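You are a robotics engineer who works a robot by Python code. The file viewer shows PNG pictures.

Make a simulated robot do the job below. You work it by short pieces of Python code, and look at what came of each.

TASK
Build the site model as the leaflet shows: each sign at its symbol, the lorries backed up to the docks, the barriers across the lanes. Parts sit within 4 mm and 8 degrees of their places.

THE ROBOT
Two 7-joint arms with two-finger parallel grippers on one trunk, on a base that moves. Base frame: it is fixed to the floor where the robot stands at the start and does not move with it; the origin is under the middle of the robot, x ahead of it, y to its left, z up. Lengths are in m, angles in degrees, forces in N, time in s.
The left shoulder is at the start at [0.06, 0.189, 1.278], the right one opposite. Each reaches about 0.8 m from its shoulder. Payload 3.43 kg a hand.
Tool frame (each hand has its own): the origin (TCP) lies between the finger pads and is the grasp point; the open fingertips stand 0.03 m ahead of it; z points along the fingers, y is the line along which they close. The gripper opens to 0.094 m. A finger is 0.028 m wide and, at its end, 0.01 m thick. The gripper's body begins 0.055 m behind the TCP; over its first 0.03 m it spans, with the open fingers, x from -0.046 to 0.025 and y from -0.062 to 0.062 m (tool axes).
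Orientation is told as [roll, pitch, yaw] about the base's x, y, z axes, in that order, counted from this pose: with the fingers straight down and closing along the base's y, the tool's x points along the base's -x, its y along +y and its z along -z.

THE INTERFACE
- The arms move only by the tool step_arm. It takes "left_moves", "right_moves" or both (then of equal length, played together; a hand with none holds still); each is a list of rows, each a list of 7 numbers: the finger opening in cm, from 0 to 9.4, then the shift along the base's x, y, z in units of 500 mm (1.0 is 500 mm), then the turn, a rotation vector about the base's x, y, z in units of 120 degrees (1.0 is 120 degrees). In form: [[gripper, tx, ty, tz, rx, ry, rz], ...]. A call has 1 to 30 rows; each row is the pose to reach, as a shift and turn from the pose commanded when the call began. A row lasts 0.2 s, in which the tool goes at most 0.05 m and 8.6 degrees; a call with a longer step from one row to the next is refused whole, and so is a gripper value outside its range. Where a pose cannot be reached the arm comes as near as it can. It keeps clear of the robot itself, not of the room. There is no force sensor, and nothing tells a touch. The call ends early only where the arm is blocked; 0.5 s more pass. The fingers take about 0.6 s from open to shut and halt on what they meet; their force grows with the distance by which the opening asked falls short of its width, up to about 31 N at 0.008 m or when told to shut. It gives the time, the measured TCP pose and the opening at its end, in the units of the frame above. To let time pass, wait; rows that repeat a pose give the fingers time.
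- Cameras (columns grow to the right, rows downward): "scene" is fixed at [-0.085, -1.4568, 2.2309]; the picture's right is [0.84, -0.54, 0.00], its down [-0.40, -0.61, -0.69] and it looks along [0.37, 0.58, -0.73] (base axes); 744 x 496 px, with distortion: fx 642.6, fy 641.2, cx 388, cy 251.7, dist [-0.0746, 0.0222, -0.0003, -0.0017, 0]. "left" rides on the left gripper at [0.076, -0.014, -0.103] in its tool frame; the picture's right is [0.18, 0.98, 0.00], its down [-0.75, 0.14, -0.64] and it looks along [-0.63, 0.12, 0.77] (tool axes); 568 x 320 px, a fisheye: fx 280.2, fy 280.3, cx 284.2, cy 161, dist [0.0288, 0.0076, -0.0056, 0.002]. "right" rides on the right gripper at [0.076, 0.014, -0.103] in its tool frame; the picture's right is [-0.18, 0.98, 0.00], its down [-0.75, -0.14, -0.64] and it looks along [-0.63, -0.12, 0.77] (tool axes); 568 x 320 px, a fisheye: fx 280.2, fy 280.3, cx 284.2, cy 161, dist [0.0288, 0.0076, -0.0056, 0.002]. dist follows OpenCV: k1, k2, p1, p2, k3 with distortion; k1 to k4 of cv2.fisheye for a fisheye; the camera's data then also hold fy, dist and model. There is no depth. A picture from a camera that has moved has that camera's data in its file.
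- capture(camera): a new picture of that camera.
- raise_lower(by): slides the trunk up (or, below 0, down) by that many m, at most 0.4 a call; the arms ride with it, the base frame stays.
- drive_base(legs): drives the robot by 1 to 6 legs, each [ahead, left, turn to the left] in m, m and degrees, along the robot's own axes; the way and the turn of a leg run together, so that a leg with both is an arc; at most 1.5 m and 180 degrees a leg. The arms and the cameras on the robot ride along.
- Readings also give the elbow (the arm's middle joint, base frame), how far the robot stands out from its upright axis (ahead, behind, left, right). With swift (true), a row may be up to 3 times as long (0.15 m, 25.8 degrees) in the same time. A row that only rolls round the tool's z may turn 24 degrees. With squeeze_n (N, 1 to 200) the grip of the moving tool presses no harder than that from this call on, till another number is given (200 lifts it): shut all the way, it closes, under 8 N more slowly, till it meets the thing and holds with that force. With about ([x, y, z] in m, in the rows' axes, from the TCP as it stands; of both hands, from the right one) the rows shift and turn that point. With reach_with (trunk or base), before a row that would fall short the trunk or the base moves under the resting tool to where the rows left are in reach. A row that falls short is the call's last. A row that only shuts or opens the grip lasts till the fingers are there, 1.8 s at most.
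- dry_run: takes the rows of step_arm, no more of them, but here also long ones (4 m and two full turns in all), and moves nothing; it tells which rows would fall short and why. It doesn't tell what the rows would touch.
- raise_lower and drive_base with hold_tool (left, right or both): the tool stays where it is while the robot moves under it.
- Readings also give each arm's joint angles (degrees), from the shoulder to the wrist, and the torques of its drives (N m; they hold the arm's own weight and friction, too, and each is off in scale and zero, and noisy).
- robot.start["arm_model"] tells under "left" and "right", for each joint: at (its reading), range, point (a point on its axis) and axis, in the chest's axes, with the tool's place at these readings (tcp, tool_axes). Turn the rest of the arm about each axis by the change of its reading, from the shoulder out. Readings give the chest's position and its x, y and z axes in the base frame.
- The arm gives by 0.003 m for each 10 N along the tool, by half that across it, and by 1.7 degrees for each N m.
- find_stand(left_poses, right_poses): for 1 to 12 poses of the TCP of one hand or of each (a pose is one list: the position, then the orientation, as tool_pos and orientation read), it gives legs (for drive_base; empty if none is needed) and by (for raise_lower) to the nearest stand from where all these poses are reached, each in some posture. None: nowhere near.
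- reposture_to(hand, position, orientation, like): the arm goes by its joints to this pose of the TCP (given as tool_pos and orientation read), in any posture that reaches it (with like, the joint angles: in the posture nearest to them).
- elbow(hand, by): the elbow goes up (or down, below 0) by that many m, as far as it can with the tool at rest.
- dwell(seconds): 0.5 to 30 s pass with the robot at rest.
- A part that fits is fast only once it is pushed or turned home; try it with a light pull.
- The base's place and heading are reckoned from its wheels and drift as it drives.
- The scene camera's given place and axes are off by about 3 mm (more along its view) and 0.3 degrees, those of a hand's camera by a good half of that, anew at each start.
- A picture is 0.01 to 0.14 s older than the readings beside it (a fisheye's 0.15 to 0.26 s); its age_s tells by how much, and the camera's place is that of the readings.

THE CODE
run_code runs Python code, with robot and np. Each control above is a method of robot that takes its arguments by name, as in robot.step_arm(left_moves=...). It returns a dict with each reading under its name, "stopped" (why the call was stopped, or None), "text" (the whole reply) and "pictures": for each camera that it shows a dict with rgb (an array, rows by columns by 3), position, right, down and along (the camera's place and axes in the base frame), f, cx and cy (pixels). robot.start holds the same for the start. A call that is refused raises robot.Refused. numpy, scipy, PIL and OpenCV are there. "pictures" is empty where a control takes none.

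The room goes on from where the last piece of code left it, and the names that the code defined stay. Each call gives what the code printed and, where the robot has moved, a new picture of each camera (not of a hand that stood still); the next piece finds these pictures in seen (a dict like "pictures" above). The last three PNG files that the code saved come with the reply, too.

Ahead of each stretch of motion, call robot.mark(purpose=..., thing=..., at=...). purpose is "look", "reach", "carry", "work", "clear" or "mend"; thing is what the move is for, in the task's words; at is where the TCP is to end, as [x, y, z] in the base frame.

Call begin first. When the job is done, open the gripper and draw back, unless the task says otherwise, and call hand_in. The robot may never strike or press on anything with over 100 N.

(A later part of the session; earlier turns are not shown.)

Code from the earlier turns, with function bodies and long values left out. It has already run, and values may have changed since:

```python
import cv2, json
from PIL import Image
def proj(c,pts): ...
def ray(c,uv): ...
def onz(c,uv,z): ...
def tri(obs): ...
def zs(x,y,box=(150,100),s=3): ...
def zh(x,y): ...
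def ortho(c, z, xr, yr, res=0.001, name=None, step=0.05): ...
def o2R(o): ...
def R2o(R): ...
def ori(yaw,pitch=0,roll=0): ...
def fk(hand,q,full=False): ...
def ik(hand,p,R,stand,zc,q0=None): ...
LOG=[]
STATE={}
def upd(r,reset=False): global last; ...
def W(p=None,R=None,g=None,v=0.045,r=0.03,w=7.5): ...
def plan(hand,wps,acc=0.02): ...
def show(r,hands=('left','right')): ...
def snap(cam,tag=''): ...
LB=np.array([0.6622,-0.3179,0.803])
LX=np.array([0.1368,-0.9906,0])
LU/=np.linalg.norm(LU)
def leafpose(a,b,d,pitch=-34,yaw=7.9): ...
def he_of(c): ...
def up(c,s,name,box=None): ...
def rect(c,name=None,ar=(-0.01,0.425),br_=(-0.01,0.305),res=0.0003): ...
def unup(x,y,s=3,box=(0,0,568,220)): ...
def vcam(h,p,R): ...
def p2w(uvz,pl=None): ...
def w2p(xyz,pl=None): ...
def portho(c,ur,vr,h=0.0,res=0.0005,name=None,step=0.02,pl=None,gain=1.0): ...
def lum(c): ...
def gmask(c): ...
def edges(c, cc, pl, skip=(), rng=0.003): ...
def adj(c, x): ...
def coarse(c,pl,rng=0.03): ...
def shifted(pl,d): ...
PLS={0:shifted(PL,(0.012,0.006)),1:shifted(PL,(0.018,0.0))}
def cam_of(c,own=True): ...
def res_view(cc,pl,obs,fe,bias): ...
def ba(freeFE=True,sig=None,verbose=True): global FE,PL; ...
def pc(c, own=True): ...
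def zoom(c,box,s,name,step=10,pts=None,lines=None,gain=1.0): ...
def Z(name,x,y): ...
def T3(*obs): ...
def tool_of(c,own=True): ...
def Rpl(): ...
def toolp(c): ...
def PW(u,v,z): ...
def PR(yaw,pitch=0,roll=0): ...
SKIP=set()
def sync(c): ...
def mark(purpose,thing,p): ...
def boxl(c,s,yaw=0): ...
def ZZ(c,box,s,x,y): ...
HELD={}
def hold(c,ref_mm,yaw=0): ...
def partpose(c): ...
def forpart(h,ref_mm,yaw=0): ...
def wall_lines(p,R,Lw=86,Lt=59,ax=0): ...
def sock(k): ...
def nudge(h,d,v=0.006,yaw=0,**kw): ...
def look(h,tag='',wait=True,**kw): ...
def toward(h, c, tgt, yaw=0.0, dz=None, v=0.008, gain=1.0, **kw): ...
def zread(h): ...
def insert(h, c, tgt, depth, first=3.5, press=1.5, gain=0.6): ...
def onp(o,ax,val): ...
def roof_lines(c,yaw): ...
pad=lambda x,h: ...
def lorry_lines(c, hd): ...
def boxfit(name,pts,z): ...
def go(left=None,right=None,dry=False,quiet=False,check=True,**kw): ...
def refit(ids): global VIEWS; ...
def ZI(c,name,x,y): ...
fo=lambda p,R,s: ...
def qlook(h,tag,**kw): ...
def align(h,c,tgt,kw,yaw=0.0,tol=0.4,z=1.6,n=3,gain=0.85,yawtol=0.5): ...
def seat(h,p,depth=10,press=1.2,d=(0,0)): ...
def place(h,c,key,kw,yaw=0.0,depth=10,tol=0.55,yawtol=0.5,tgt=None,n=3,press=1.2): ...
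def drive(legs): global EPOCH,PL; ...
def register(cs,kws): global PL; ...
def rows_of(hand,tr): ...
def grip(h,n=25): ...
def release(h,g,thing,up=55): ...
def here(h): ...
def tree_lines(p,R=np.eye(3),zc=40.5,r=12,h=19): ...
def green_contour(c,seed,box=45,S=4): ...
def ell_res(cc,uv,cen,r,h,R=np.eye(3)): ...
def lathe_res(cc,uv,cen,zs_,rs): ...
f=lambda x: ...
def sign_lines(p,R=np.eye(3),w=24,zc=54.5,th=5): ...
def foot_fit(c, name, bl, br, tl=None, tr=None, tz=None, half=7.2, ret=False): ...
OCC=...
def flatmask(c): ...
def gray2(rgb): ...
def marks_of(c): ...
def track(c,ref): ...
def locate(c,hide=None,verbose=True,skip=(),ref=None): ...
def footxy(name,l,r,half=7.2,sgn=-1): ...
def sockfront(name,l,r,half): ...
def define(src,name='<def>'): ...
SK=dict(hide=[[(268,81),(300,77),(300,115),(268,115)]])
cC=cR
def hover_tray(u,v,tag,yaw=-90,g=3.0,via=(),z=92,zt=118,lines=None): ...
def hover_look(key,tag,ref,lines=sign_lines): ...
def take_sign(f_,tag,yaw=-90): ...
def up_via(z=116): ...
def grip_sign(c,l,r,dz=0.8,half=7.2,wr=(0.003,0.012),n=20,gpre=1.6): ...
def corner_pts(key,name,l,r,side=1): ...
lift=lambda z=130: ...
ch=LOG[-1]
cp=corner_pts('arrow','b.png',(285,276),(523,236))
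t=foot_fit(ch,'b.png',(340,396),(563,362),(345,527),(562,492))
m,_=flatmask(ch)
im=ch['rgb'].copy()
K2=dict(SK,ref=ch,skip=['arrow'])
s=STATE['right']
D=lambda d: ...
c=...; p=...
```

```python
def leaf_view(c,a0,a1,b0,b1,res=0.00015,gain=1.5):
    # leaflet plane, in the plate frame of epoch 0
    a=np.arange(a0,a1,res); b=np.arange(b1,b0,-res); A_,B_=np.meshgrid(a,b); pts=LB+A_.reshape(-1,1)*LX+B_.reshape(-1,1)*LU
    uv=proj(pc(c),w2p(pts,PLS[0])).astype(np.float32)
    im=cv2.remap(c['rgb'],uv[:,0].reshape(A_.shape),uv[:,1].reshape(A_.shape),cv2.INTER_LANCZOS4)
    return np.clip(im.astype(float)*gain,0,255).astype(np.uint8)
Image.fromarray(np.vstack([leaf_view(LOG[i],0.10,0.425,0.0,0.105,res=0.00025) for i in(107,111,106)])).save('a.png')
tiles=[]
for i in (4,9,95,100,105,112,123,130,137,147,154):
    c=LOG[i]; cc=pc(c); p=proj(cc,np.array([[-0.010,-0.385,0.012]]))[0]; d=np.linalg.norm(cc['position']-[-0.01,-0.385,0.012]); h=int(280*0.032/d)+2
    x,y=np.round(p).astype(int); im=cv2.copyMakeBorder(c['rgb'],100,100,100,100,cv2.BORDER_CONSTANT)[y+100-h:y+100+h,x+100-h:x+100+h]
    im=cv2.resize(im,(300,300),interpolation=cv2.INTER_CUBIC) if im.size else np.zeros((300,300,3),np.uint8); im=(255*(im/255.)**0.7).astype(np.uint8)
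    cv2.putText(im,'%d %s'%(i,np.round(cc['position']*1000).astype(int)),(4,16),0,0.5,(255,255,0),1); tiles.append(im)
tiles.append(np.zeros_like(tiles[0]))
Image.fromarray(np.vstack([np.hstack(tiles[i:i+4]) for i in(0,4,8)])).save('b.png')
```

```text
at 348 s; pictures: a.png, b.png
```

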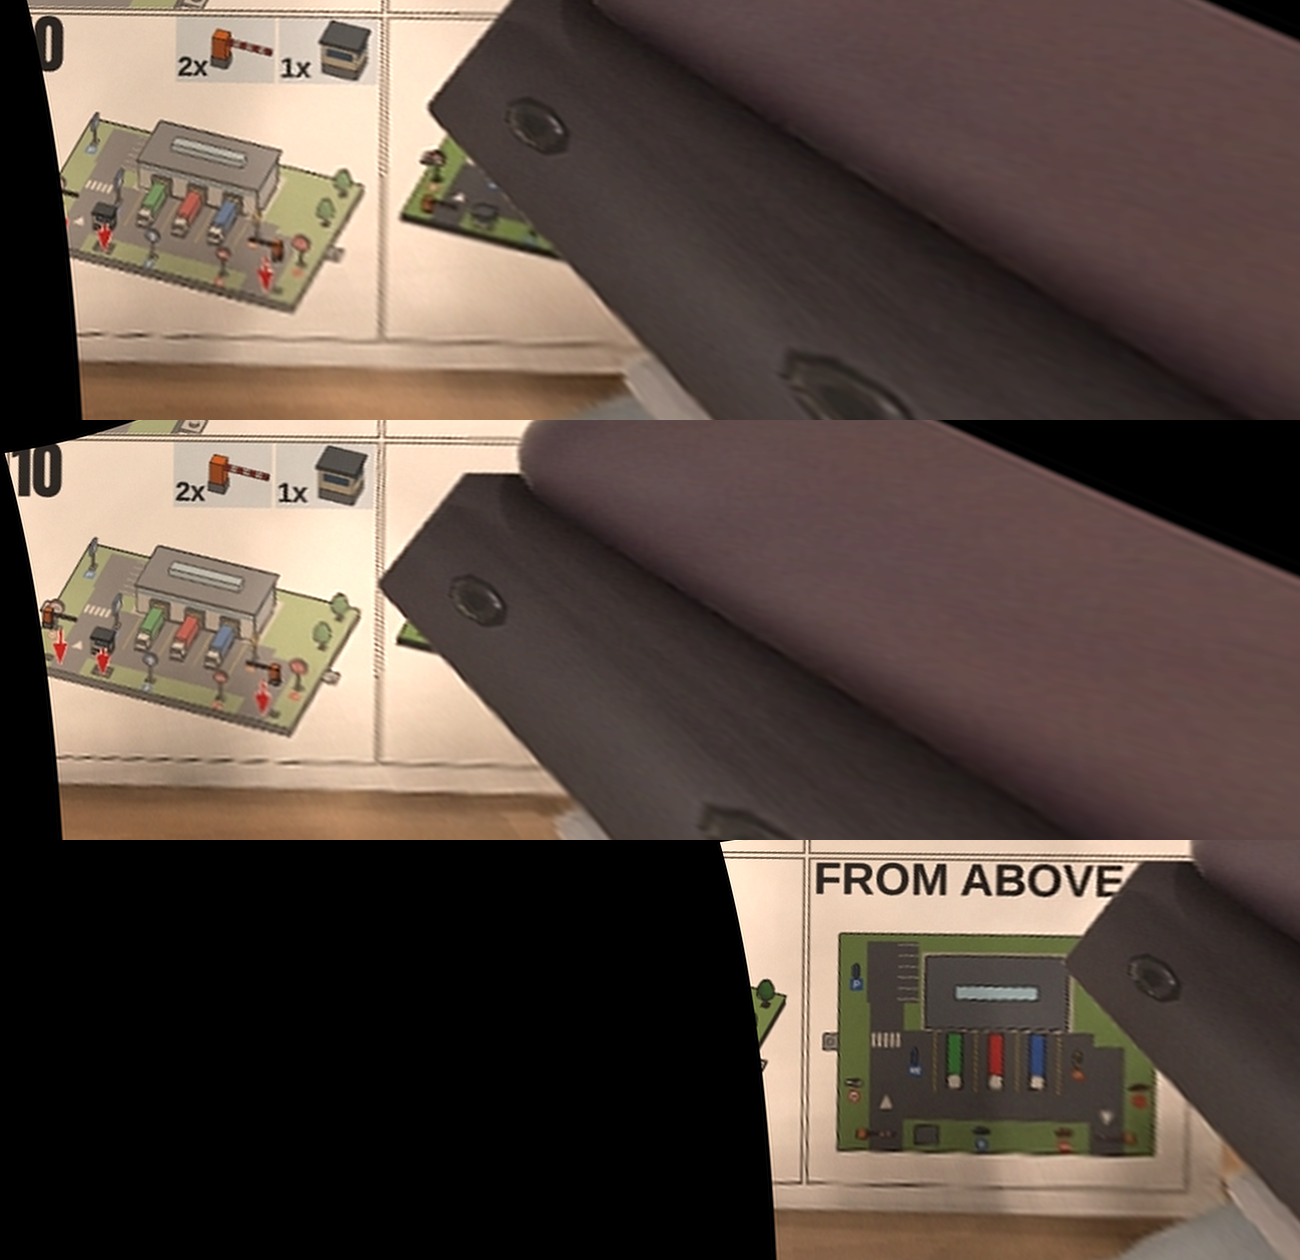

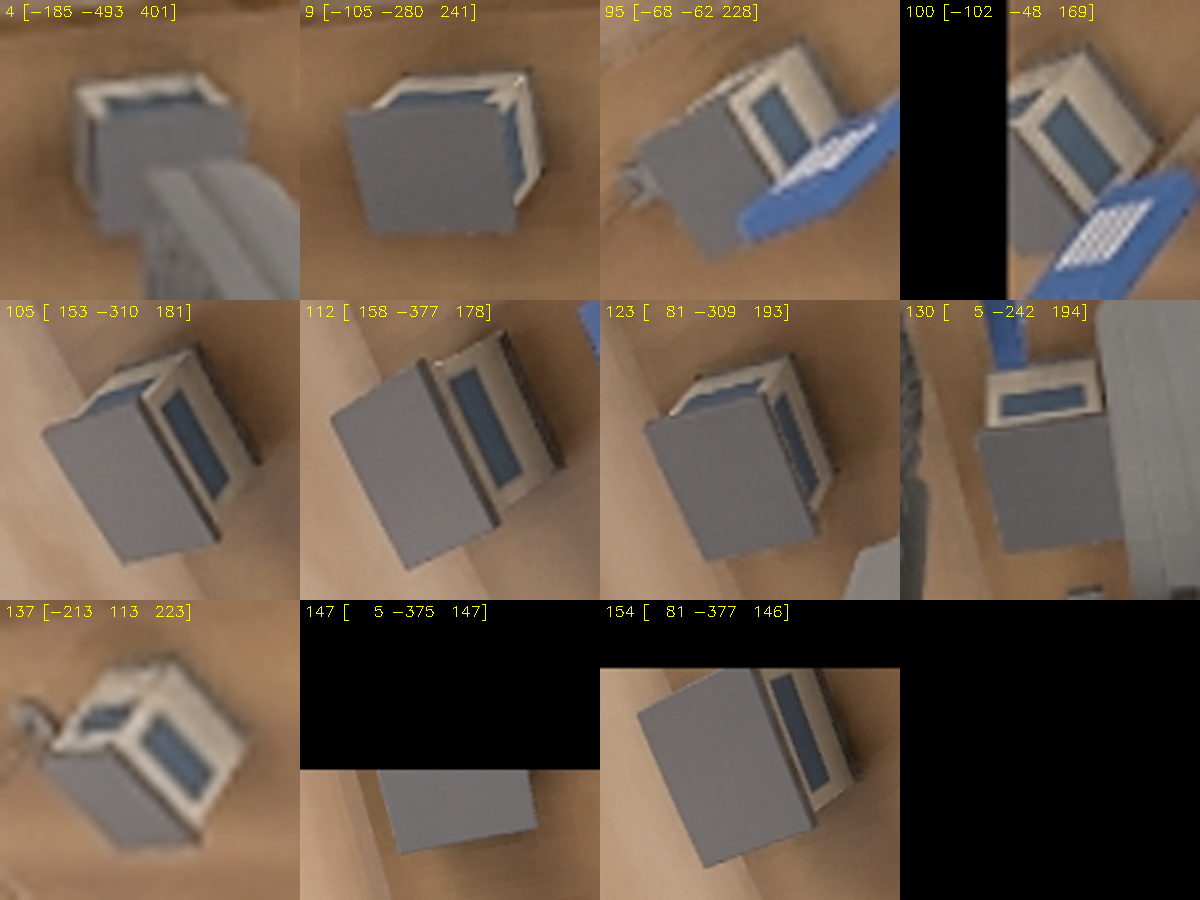

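```python
SKIP.add('arrow'); OCC.append(((-129.2,20.9,30),(10,28,62)))
release('right',2.4,'blue arrow sign')
mark('reach','barrier',PW(140.5,-319,39.5))
cb=hover_tray(140.5,-319,'bar A hover',via=up_via(116),zt=114,z=72,g=3.0)
zoom(cb,(240,50,340,180),8,'b.png',gain=1.5)
```

```text
released 0.0236
right pos [0.675, -0.6066, 0.8852] ori [0.1, 0.0, -82.9] w 0.03 err mm [ 4.6 -3.4 -0.5] deg [ 0.  -0.1 -0.1] q [8.7, 72.4, 2.7, 83.2, 0.0, 21.6, 81.6] tq [-0.28, -14.84, -6.8, -2.12, -0.3, 0.06, -0.1]
t 353.4 stopped None chest [0.1434, -0.4169, 1.2734]
 sync right was off [ 2.9 -2.8 -0.1] [-0.14 -0.05 -0.02] tool [ 143.4 -321.8   71.9] [  0.05  -0.14 -90.02]
  read [ 144.5 -322.9   71.7] tq [0.14, -14.34, -7.25, -2.37, -0.18, 0.17, -0.12] w 0.03
at 354 s; pictures: scene, right, b.png
```

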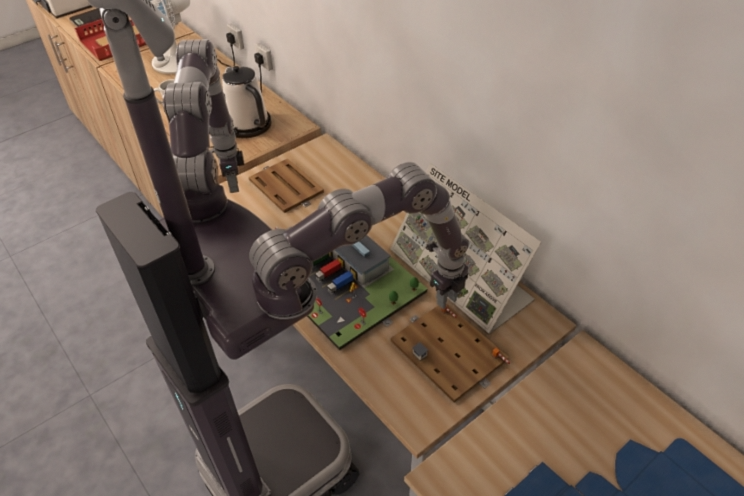

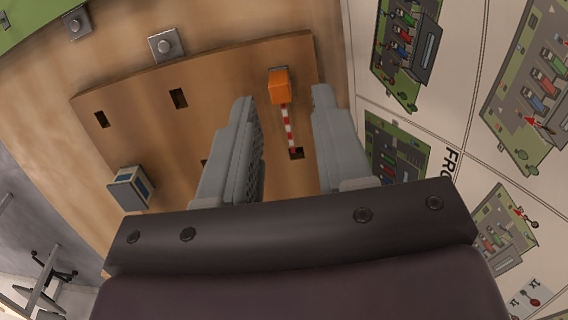

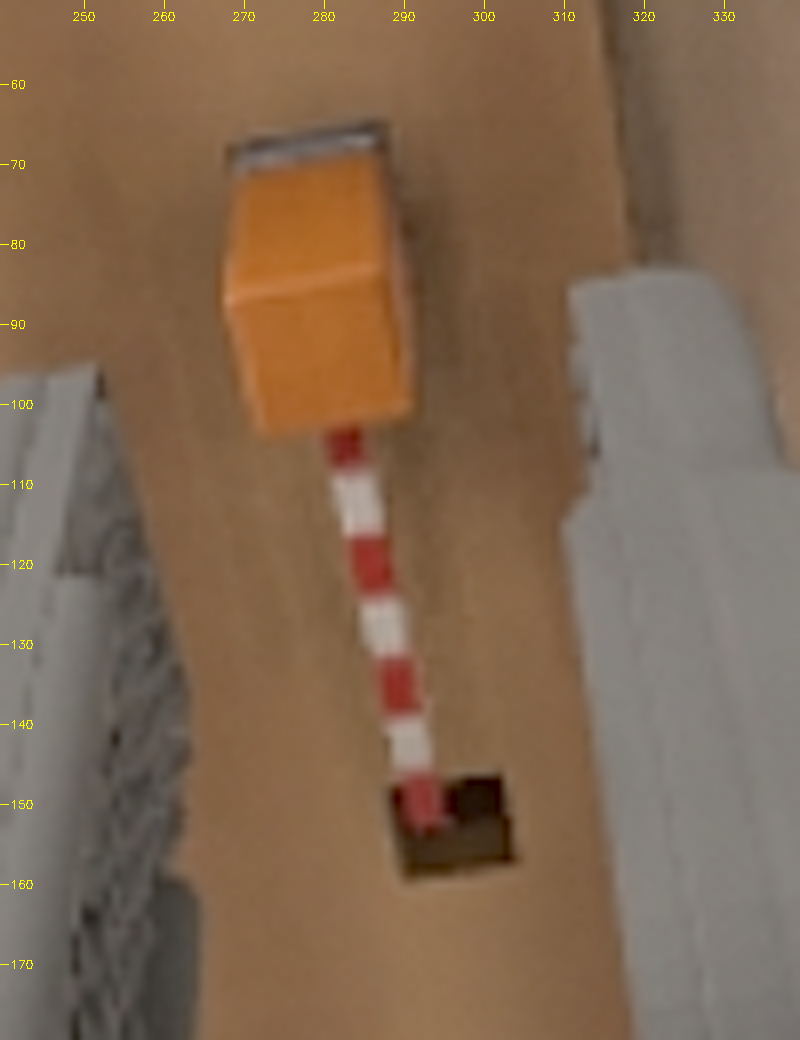

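```python
f_=footxy('b.png',(231,160),(380,135),half=6.9)
print('post base',onp(Z('b.png',235,178),2,0.5),onp(Z('b.png',378,153),2,0.5))
for z in (21,23,25): print('top',[onp(Z('b.png',*x),2,z).round(1).tolist() for x in[(224,297),(385,265),(259,436),(411,411)]])
print('boom end',onp(Z('b.png',428,826),2,20))
c0=LOG[140]; zoom(c0,(385,55,450,125),12,'a.png',gain=1.5)
```

```text
foot front [ 135.08 -311.08] [ 147.38 -311.21] centre [ 141.2 -318. ]
post base [ 135.09 -312.63    0.5 ] [ 146.95 -312.66    0.5 ]
top [[134.9, -313.9, 21.0], [147.1, -313.6, 21.0], [135.0, -326.0, 21.0], [146.9, -326.0, 21.0]]
top [[135.2, -313.0, 23.0], [147.2, -312.7, 23.0], [135.3, -324.9, 23.0], [147.0, -325.0, 23.0]]
top [[135.5, -312.2, 25.0], [147.4, -311.8, 25.0], [135.6, -323.9, 25.0], [147.2, -323.9, 25.0]]
boom end [ 141.37 -366.92   20.  ]
at 354 s; pictures: a.png
```

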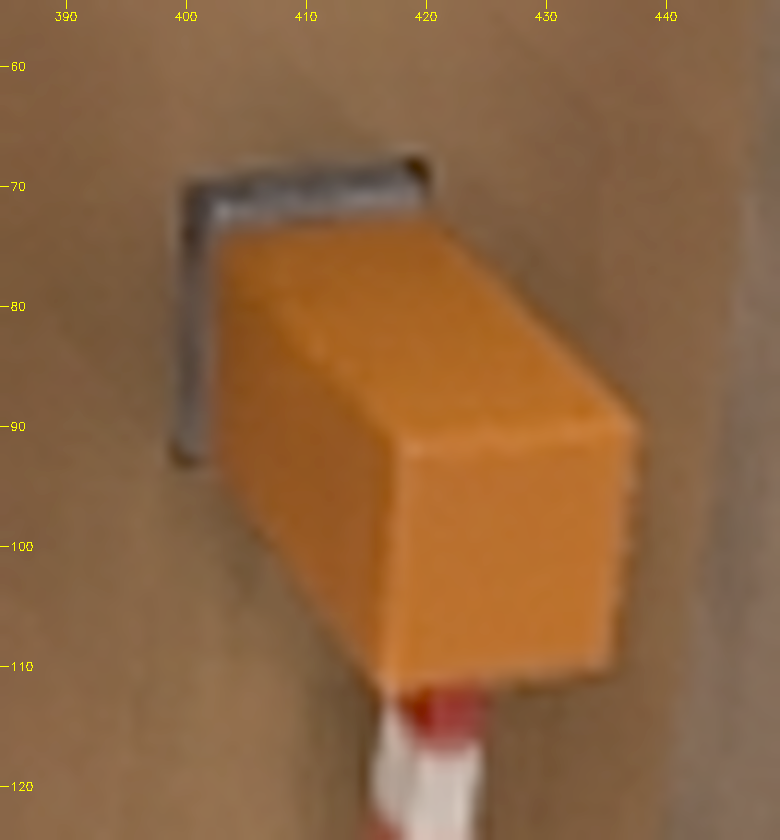

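```python
r=go(right=[W(PW(141.6,-319.2,60),PR(-90),v=0.015,r=0.005),W(PW(141.6,-319.2,42.5),g=2.6,v=0.01)])
cb=look('right','bar A around')
zoom(cb,(240,60,340,190),7,'c.png',gain=1.5)
tail=[W(PW(10,-70,136),r=0.08,v=0.04),W(PW(-136.8,195,122),PR(-90),r=0.03,v=0.038),W(PW(-136.8,195,66),v=0.015)]
r=go(right=lift(132)+tail,dry=True)
```

```text
right pos [0.6687, -0.603, 0.8563] ori [-0.1, 0.1, -82.7] w 0.0263 err mm [-2.8  0.2  0.1] deg [0.1 0.1 0.1] q [8.4, 76.5, 3.3, 80.1, 0.3, 20.1, 81.7] tq [-0.01, -14.91, -6.99, -2.26, -0.22, 0.17, -0.12]
t 355.1 stopped None chest [0.1432, -0.4168, 1.2734]
 sync right was off [-4.   1.   0.8] [-0.04  0.11 -0.1 ] tool [ 137.6 -318.2   43.3] [ -0.11  -0.04 -90.1 ]
  read [ 138.9 -318.6   42.6] tq [-0.12, -14.51, -7.1, -2.37, -0.25, 0.16, -0.13] w 0.0263
23 rows: every row is in reach
at 356 s; pictures: scene, right, c.png
```

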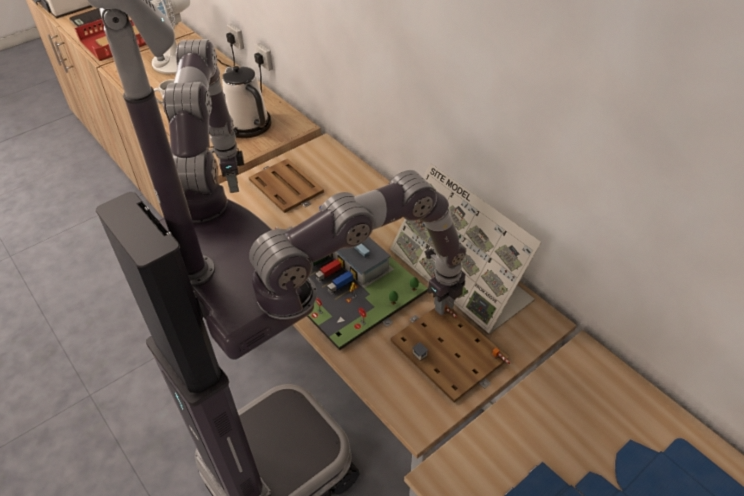

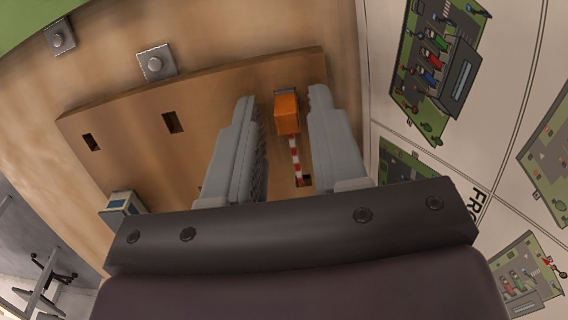

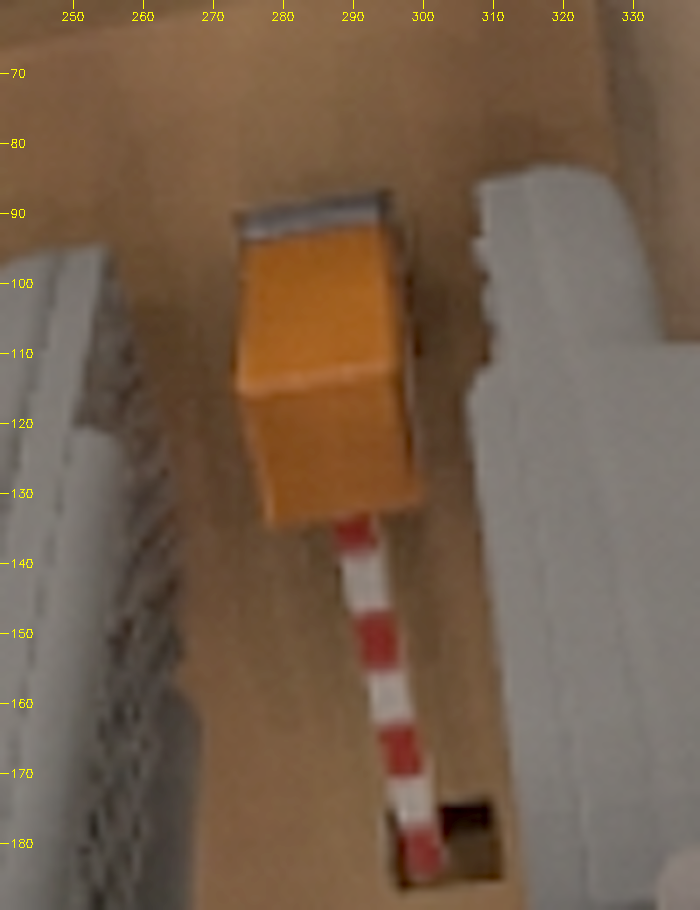

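```python
grip_sign(cb,(241,227),(384,206),dz=0.2,half=7.0,wr=(0.008,0.017),gpre=2.0)
def bar_lines(p,R=np.eye(3)):
    p=np.array(p,float); return boxl(p+R@[0,0,5],(12,14,10),R)+boxl(p+R@[0,-27,29],(3.5,42,3.5),R)
mark('carry','barrier',PW(-136.2,195.7,43))
r=go(right=lift(132)+tail)
BK=dict(hide=[[(266,81),(303,76),(312,190),(268,190)]])
ch=look('right','hover barL',ref=[cC,LOG[148]],**BK); p,R=partpose(ch)
zoom(ch,(240,45,330,175),7,'a.png',gain=1.6,lines=bar_lines(p,R)+sock('barL'))
zoom(ch,(255,60,310,115),16,'b.png',gain=1.6)
```

```text
foot in tool [ 7.46  1.35 42.88]
 grip None w 0.011 t 356.8
[0.0005 0.0007 0.0527]
right pos [0.3314, -0.1261, 0.8766] ori [0.0, 0.1, -82.9] w 0.0109 err mm [ 0.7  1.9 -3.1] deg [ 0.1  0.  -0.1] q [-69.7, 76.8, 3.7, 70.1, 0.4, 29.2, 159.7] tq [0.03, -15.63, -7.59, -2.58, -0.18, 0.07, -0.2]
t 361.8 stopped None chest [0.142, -0.4144, 1.274]
  edges 87 rms 0.13  marks 21 rms 0.09 [-1.8  0.2 -0.2] sync right was off [ 0.6  2.2 -1.7] [ 0.04  0.18 -0.23] tool [-136.2  197.2   64.3] [ -0.18   0.04 -90.23]
  read [-135.9  196.7   63.2] tq [-0.1, -15.31, -7.62, -3.11, -0.24, 0.15, -0.14] w 0.0109
 part at [-135.69  197.7    11.66] [ 0.04  0.18 -0.23]
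at 362 s; pictures: scene, right, a.png, b.png
```

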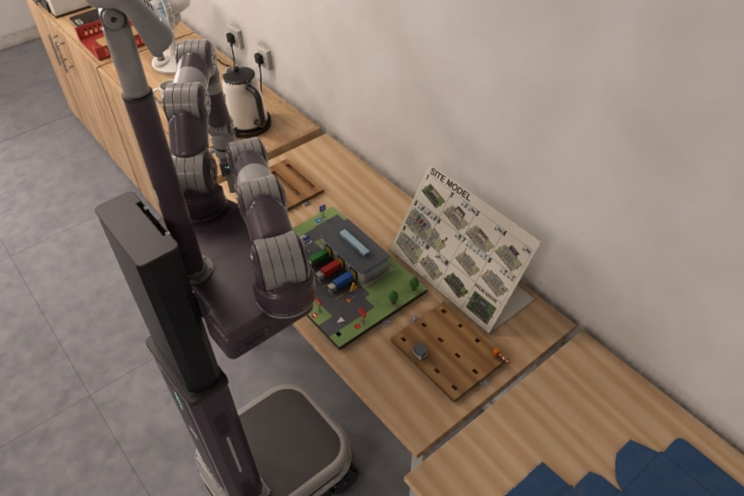

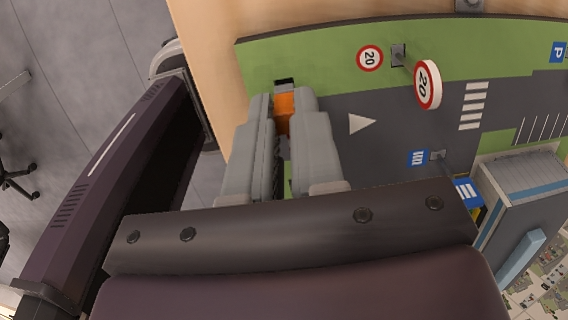

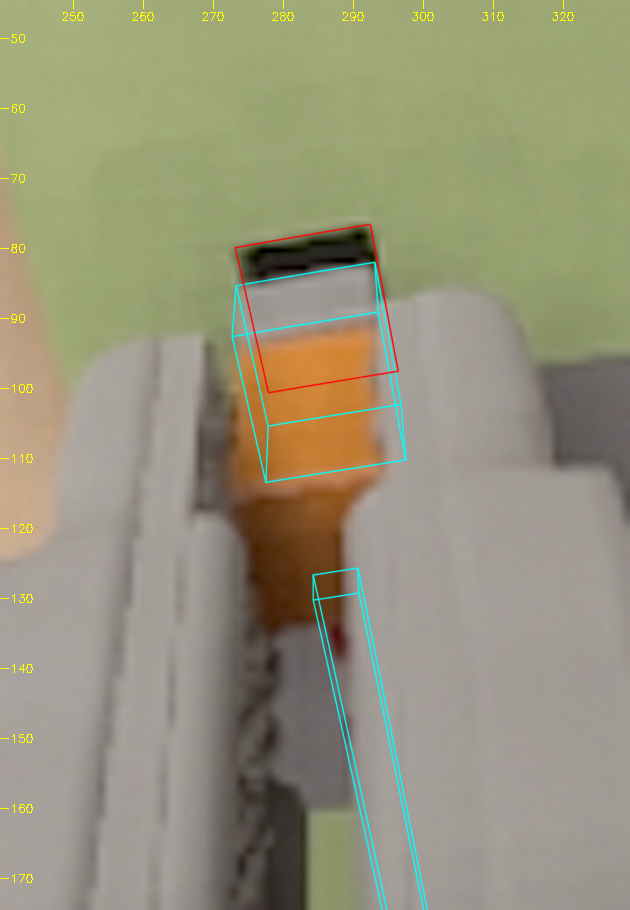

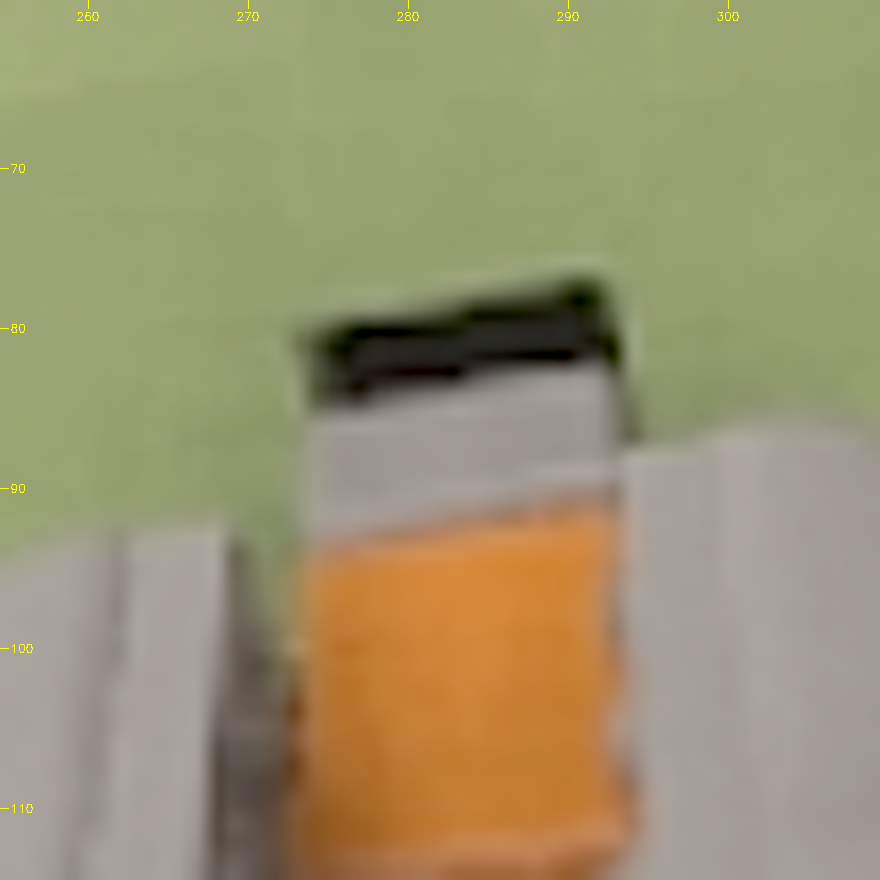

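```python
a,b=sockfront('b.png',(292,328),(603,272),7.5)
t=foot_fit(ch,'b.png',(307,413),(616,358),half=6.9)
assert abs((a[0]+b[0])/2+136.2)<0.6 and abs((a[1]+b[1])/2-203.2)<0.6
HELD['right']['t']=t; partpose(ch)
K2=dict(BK,ref=ch,skip=['barL'])
c,p=place('right',ch,'barL',K2,yaw=0,yawtol=1.5,tol=0.6,press=1.2)
zoom(c,(240,55,330,185),7,'a.png',gain=1.6,lines=sock('barL'))
```

```text
socket front [-142.69  203.31] [-130.12  203.39] width 12.6
 tool-frame corners [[7.39, -5.02, 52.68], [7.5, 6.7, 52.68]]
 t [ 0.54  0.84 52.68] was [ 0.46  0.7  52.68]
 part at [-135.55  197.78   11.66] [ 0.04  0.18 -0.23]
 move [-0.59 -1.75 -9.66] 0.0
  edges 85 rms 0.06  marks 24 rms 0.09 [-1.3  0.9 -0.6] [171] part [-136.9   195.09    1.79] [ 0.04  0.17 -0.22] edges 0 rms -1.00 tq [-0.23, -15.23, -7.79, -2.96, -0.27, 0.14]
 move [0.57 0.53 0.  ] 0.0
  edges 82 rms 0.05  marks 23 rms 0.08 [-0.1 -0.4  1.1] [172] part [-136.18  196.12    1.96] [ 0.07  0.17 -0.21] edges 0 rms -1.00 tq [0.0, -15.01, -7.63, -3.04, -0.29, 0.12]
 went -1.8 of -4.8 [0.89, -13.16, -5.93, -2.03, -0.45, -0.05, -0.19]
 NOT IN
  edges 79 rms 0.05  marks 22 rms 0.08 [-0.5 -0.3 -1.1] [173] part [-135.71  195.45   -0.41] [ 0.11  0.23 -0.24] edges 0 rms -1.00 tq [0.87, -13.02, -6.14, -2.29, -0.44, -0.07]
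at 366 s; pictures: scene, right, a.png
```

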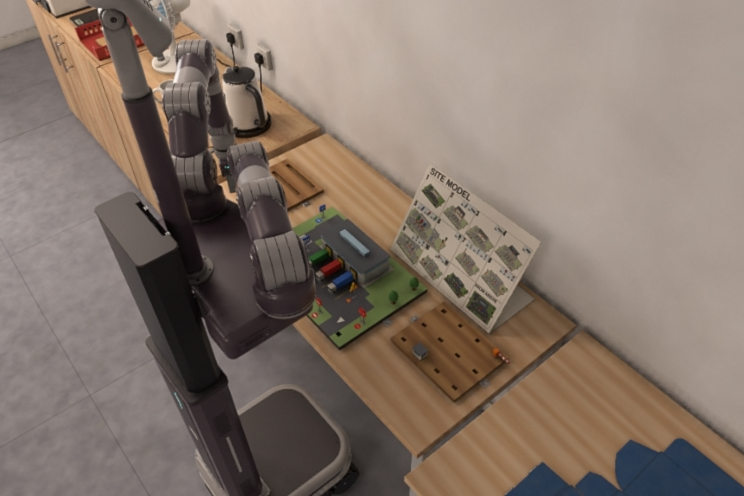

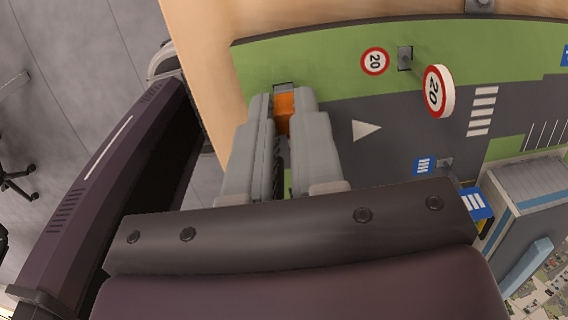

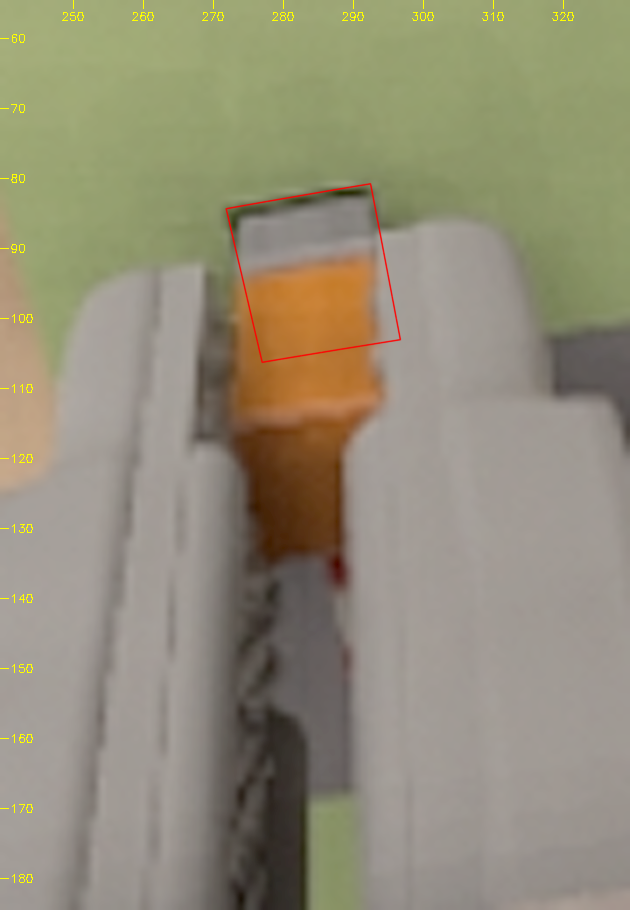

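```python
def slide_in(d,ease,thing,tgt,kw,press=1.2):
    mark('mend',thing,tgt)
    s=STATE['right']; D=lambda x:s['p']+Rpl()@np.array(x,float)/1000
    go(right=[W(D((d[0]*0.25,d[1]*0.25,ease)),v=0.004,r=0),W(D((d[0],d[1],ease-0.1)),v=0.001,r=0),W(D((d[0],d[1],ease-1.9)),v=0.002)],quiet=True)
    c,p=qlook('right','fix',**kw)
    if p[2]<-1.3:
        mark('carry',thing,tgt); seat('right',p,press=press); c,p=qlook('right','seat',**kw)
    return c,p
c,p=slide_in((-1.0,0.45),1.4,'barrier',PW(-136.2,195.7,43),K2)
zoom(c,(240,55,330,185),7,'a.png',gain=1.6,lines=sock('barL'))
```

```text
edges 78 rms 0.06  marks 22 rms 0.09 [-1.5 -0.2  0.9] [174] part [-135.98  195.55   -2.63] [ 0.    0.17 -0.22] edges 0 rms -1.00 tq [0.41, -15.18, -7.68, -2.9, -0.23, 0.14]
  edges 77 rms 0.06  marks 16 rms 0.06 [-1.1  0.2 -0.3] [175] part [-135.92  196.12   -9.71] [ 0.04  0.13 -0.18] edges 0 rms -1.00 tq [-0.37, -13.12, -6.48, -2.78, -0.21, -0.27]
at 368 s; pictures: scene, right, a.png
```

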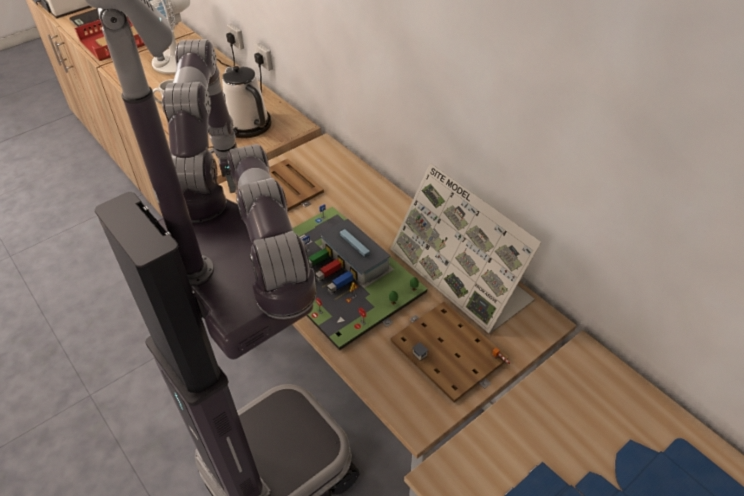

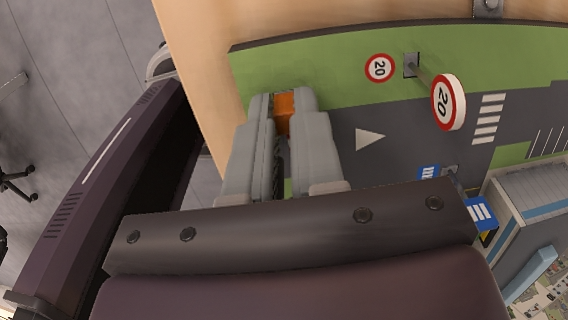

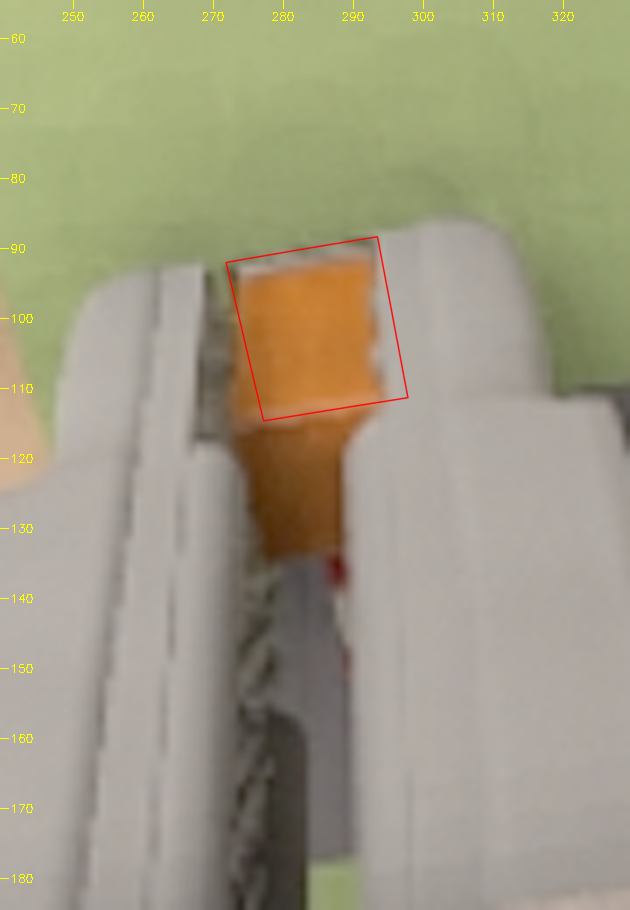

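```python
SKIP.add('barL'); OCC+= [((-136.2,195.7,12),(15,17,26)),((-136.2,170,20),(8,50,8))]
release('right',2.7,'barrier')
mark('reach','barrier',PW(141,-516,42.5))
cb=hover_tray(140,-515.5,'bar B hover',via=up_via(116),zt=112,z=72,g=3.0)
zoom(cb,(240,50,340,180),8,'b.png',gain=1.5)
```

```text
released 0.0271
right pos [0.6955, -0.8001, 0.8828] ori [0.2, 0.2, -82.7] w 0.0294 err mm [ 0.9 -1.9 -2.9] deg [ 0.2 -0.2  0.1] q [31.1, 76.8, 9.6, 55.5, 0.5, 37.9, 58.7] tq [-0.26, -15.8, -8.23, -3.58, -0.22, 0.17, -0.16]
t 375.5 stopped None chest [0.1445, -0.4177, 1.2689]
 sync right was off [-0.4 -2.6 -3. ] [ 0.11 -0.1   0.05] tool [ 139.6 -518.1   69. ] [  0.1    0.11 -89.95]
  read [ 140.7 -517.4   69.1] tq [-0.12, -15.51, -8.45, -3.57, -0.25, 0.16, -0.16] w 0.0294
at 376 s; pictures: scene, right, b.png
```

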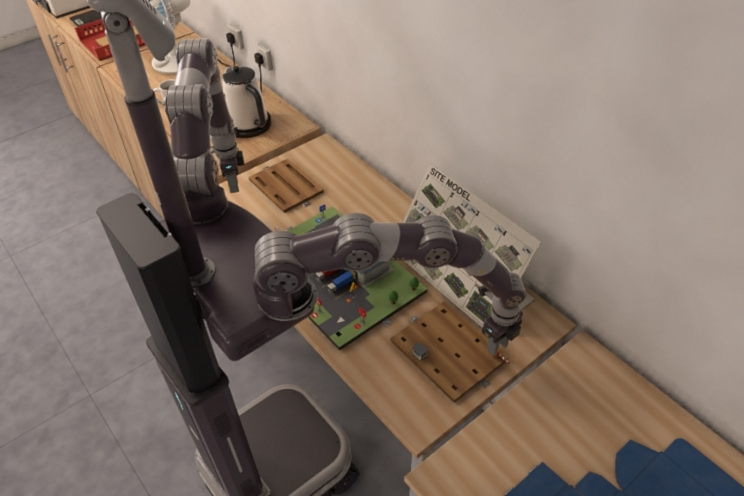

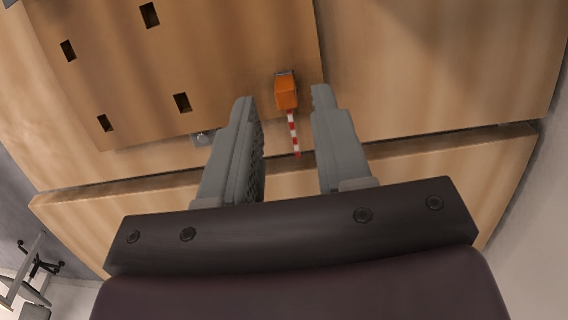

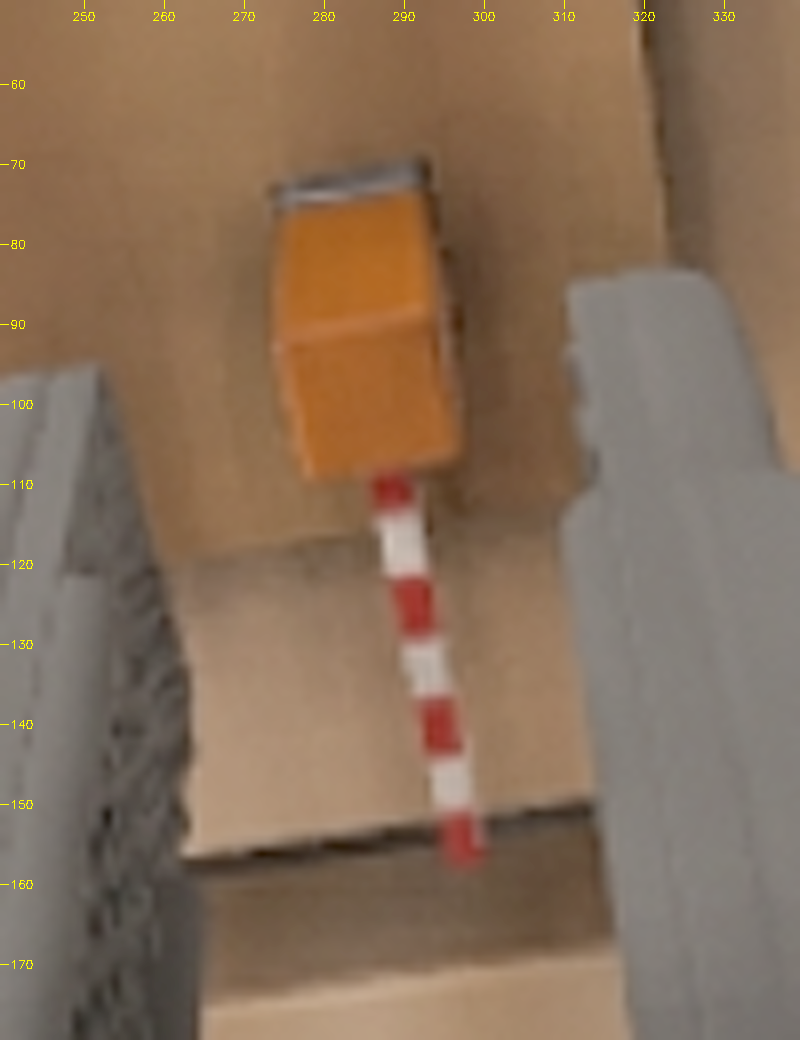

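```python
f_=footxy('b.png',(276,201),(424,175),half=7.2)
r=go(right=[W(PW(f_[0]-0.6,f_[1]-0.3,58),PR(-90),v=0.015,r=0.005),W(PW(f_[0]-0.6,f_[1]-0.3,42),g=2.6,v=0.01)])
cb=look('right','bar B around')
zoom(cb,(240,60,340,190),7,'c.png',gain=1.5)
def barB_path():
    a=here('right')
    return [W(PW(a[0],a[1],a[2]+18),v=0.01,r=0),W(PW(a[0]-8,a[1]+8,104),PR(-72),v=0.03,r=0.025,w=8.3),W(PW(5,-370,108),PR(10),r=0.06,w=8.3),W(PW(-135.5,-193.5,104),PR(90),r=0.02,w=8.3),W(PW(-135.5,-193.5,67),v=0.015)]
r=go(right=barB_path(),dry=True)
```

```text
foot front [ 134.47 -510.21] [ 146.6  -510.15] centre [ 140.5 -517.4]
right pos [0.6948, -0.7988, 0.8557] ori [-0.1, 0.3, -82.7] w 0.0266 err mm [0.  1.5 0. ] deg [0.3 0.1 0.1] q [30.9, 82.6, 8.4, 50.5, 0.4, 38.5, 59.0] tq [-0.01, -15.85, -8.26, -3.41, -0.21, 0.07, -0.16]
t 377.1 stopped None chest [0.1445, -0.4177, 1.2689]
 sync right was off [ 2.2  2.1 -0.4] [ 0.22 -0.08  0.08] tool [ 142.1 -515.5   41.6] [  0.08   0.22 -89.92]
  read [ 139.7 -516.2   41.9] tq [-0.12, -15.94, -8.06, -3.57, -0.22, 0.19, -0.17] w 0.0266
28 rows: every row is in reach
at 378 s; pictures: scene, right, c.png
```

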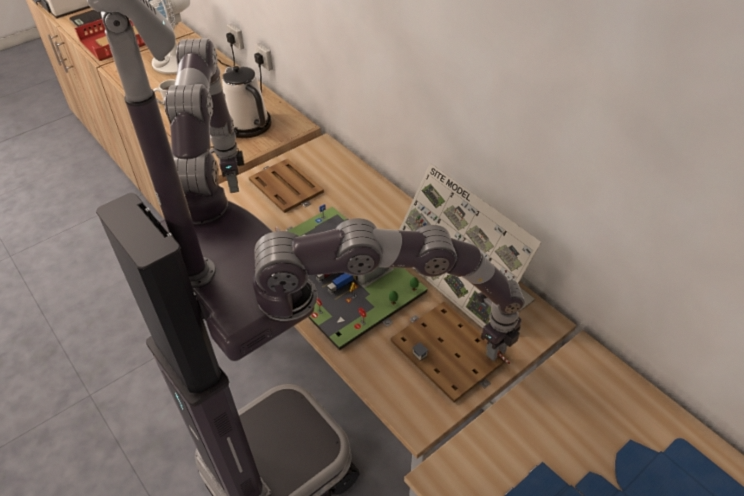

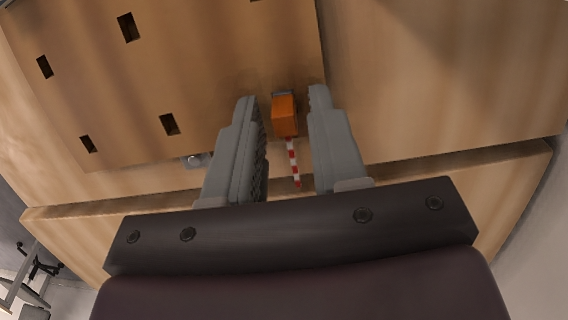

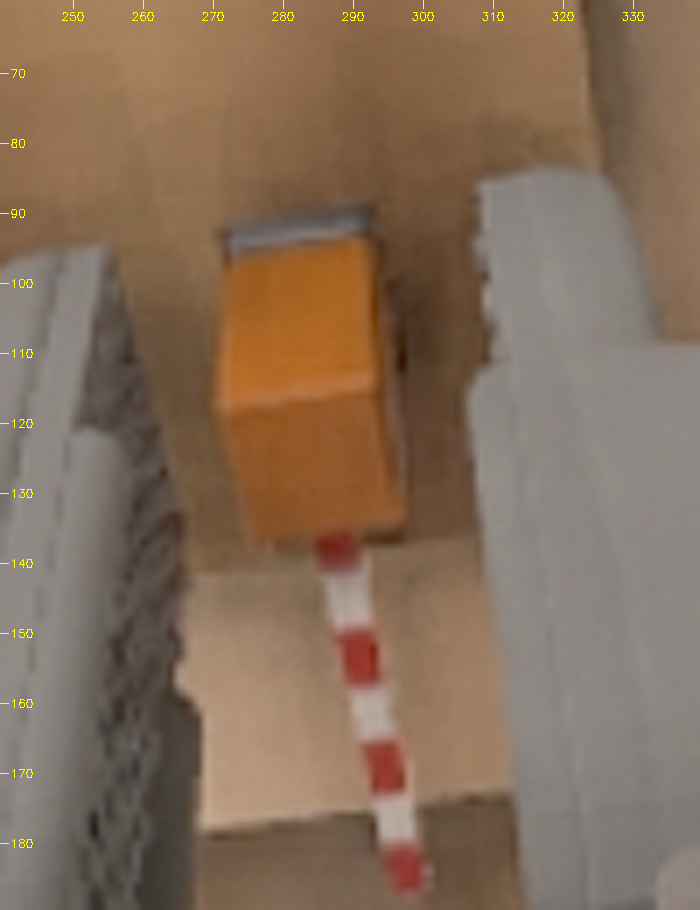

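```python
grip_sign(cb,(224,243),(367,221),dz=0.6,half=7.0,wr=(0.008,0.017),gpre=2.0)
mark('carry','barrier',PW(-136.3,-193.1,42))
r=go(right=barB_path())
r=robot.dwell(seconds=0.5); upd(r); ch=snap('right','hover barR')
zoom(ch,(255,60,310,115),16,'b.png',gain=1.6)
locate(ch,ref=[LOG[141],LOG[114],cC],**BK); sync(ch); p,R=partpose(ch)
zoom(ch,(240,45,330,175),7,'a.png',gain=1.6,lines=bar_lines(p,R)+sock('barR'))
```

```text
foot in tool [ 6.71 -0.19 42.08]
 grip None w 0.0112 t 378.5
[-0.0003  0.0007  0.0519]
right pos [0.3786, -0.513, 0.8824] ori [0.2, -0.1, 97.0] w 0.0112 err mm [-2.2  0.3  1.7] deg [ 0.1  0.2 -0.2] q [-20.7, 45.2, 47.8, 114.7, -0.6, -27.7, -68.3] tq [0.18, -7.82, -2.93, 1.73, -0.26, 0.23, -0.16]
t 385.3 stopped None chest [0.1419, -0.4176, 1.2735]
  edges 41 rms 0.31  marks 4 rms 0.09 [-0.4 -1.2  0.9] sync right was off [-1.2 -0.1  0.3] [ 0.23  0.21 -0.19] tool [-136.7 -193.6   67.3] [ 0.21 -0.23 89.81]
 part at [-137.54 -193.14   15.44] [ -0.23  -0.21 179.81]
at 386 s; pictures: scene, right, b.png, a.png
```

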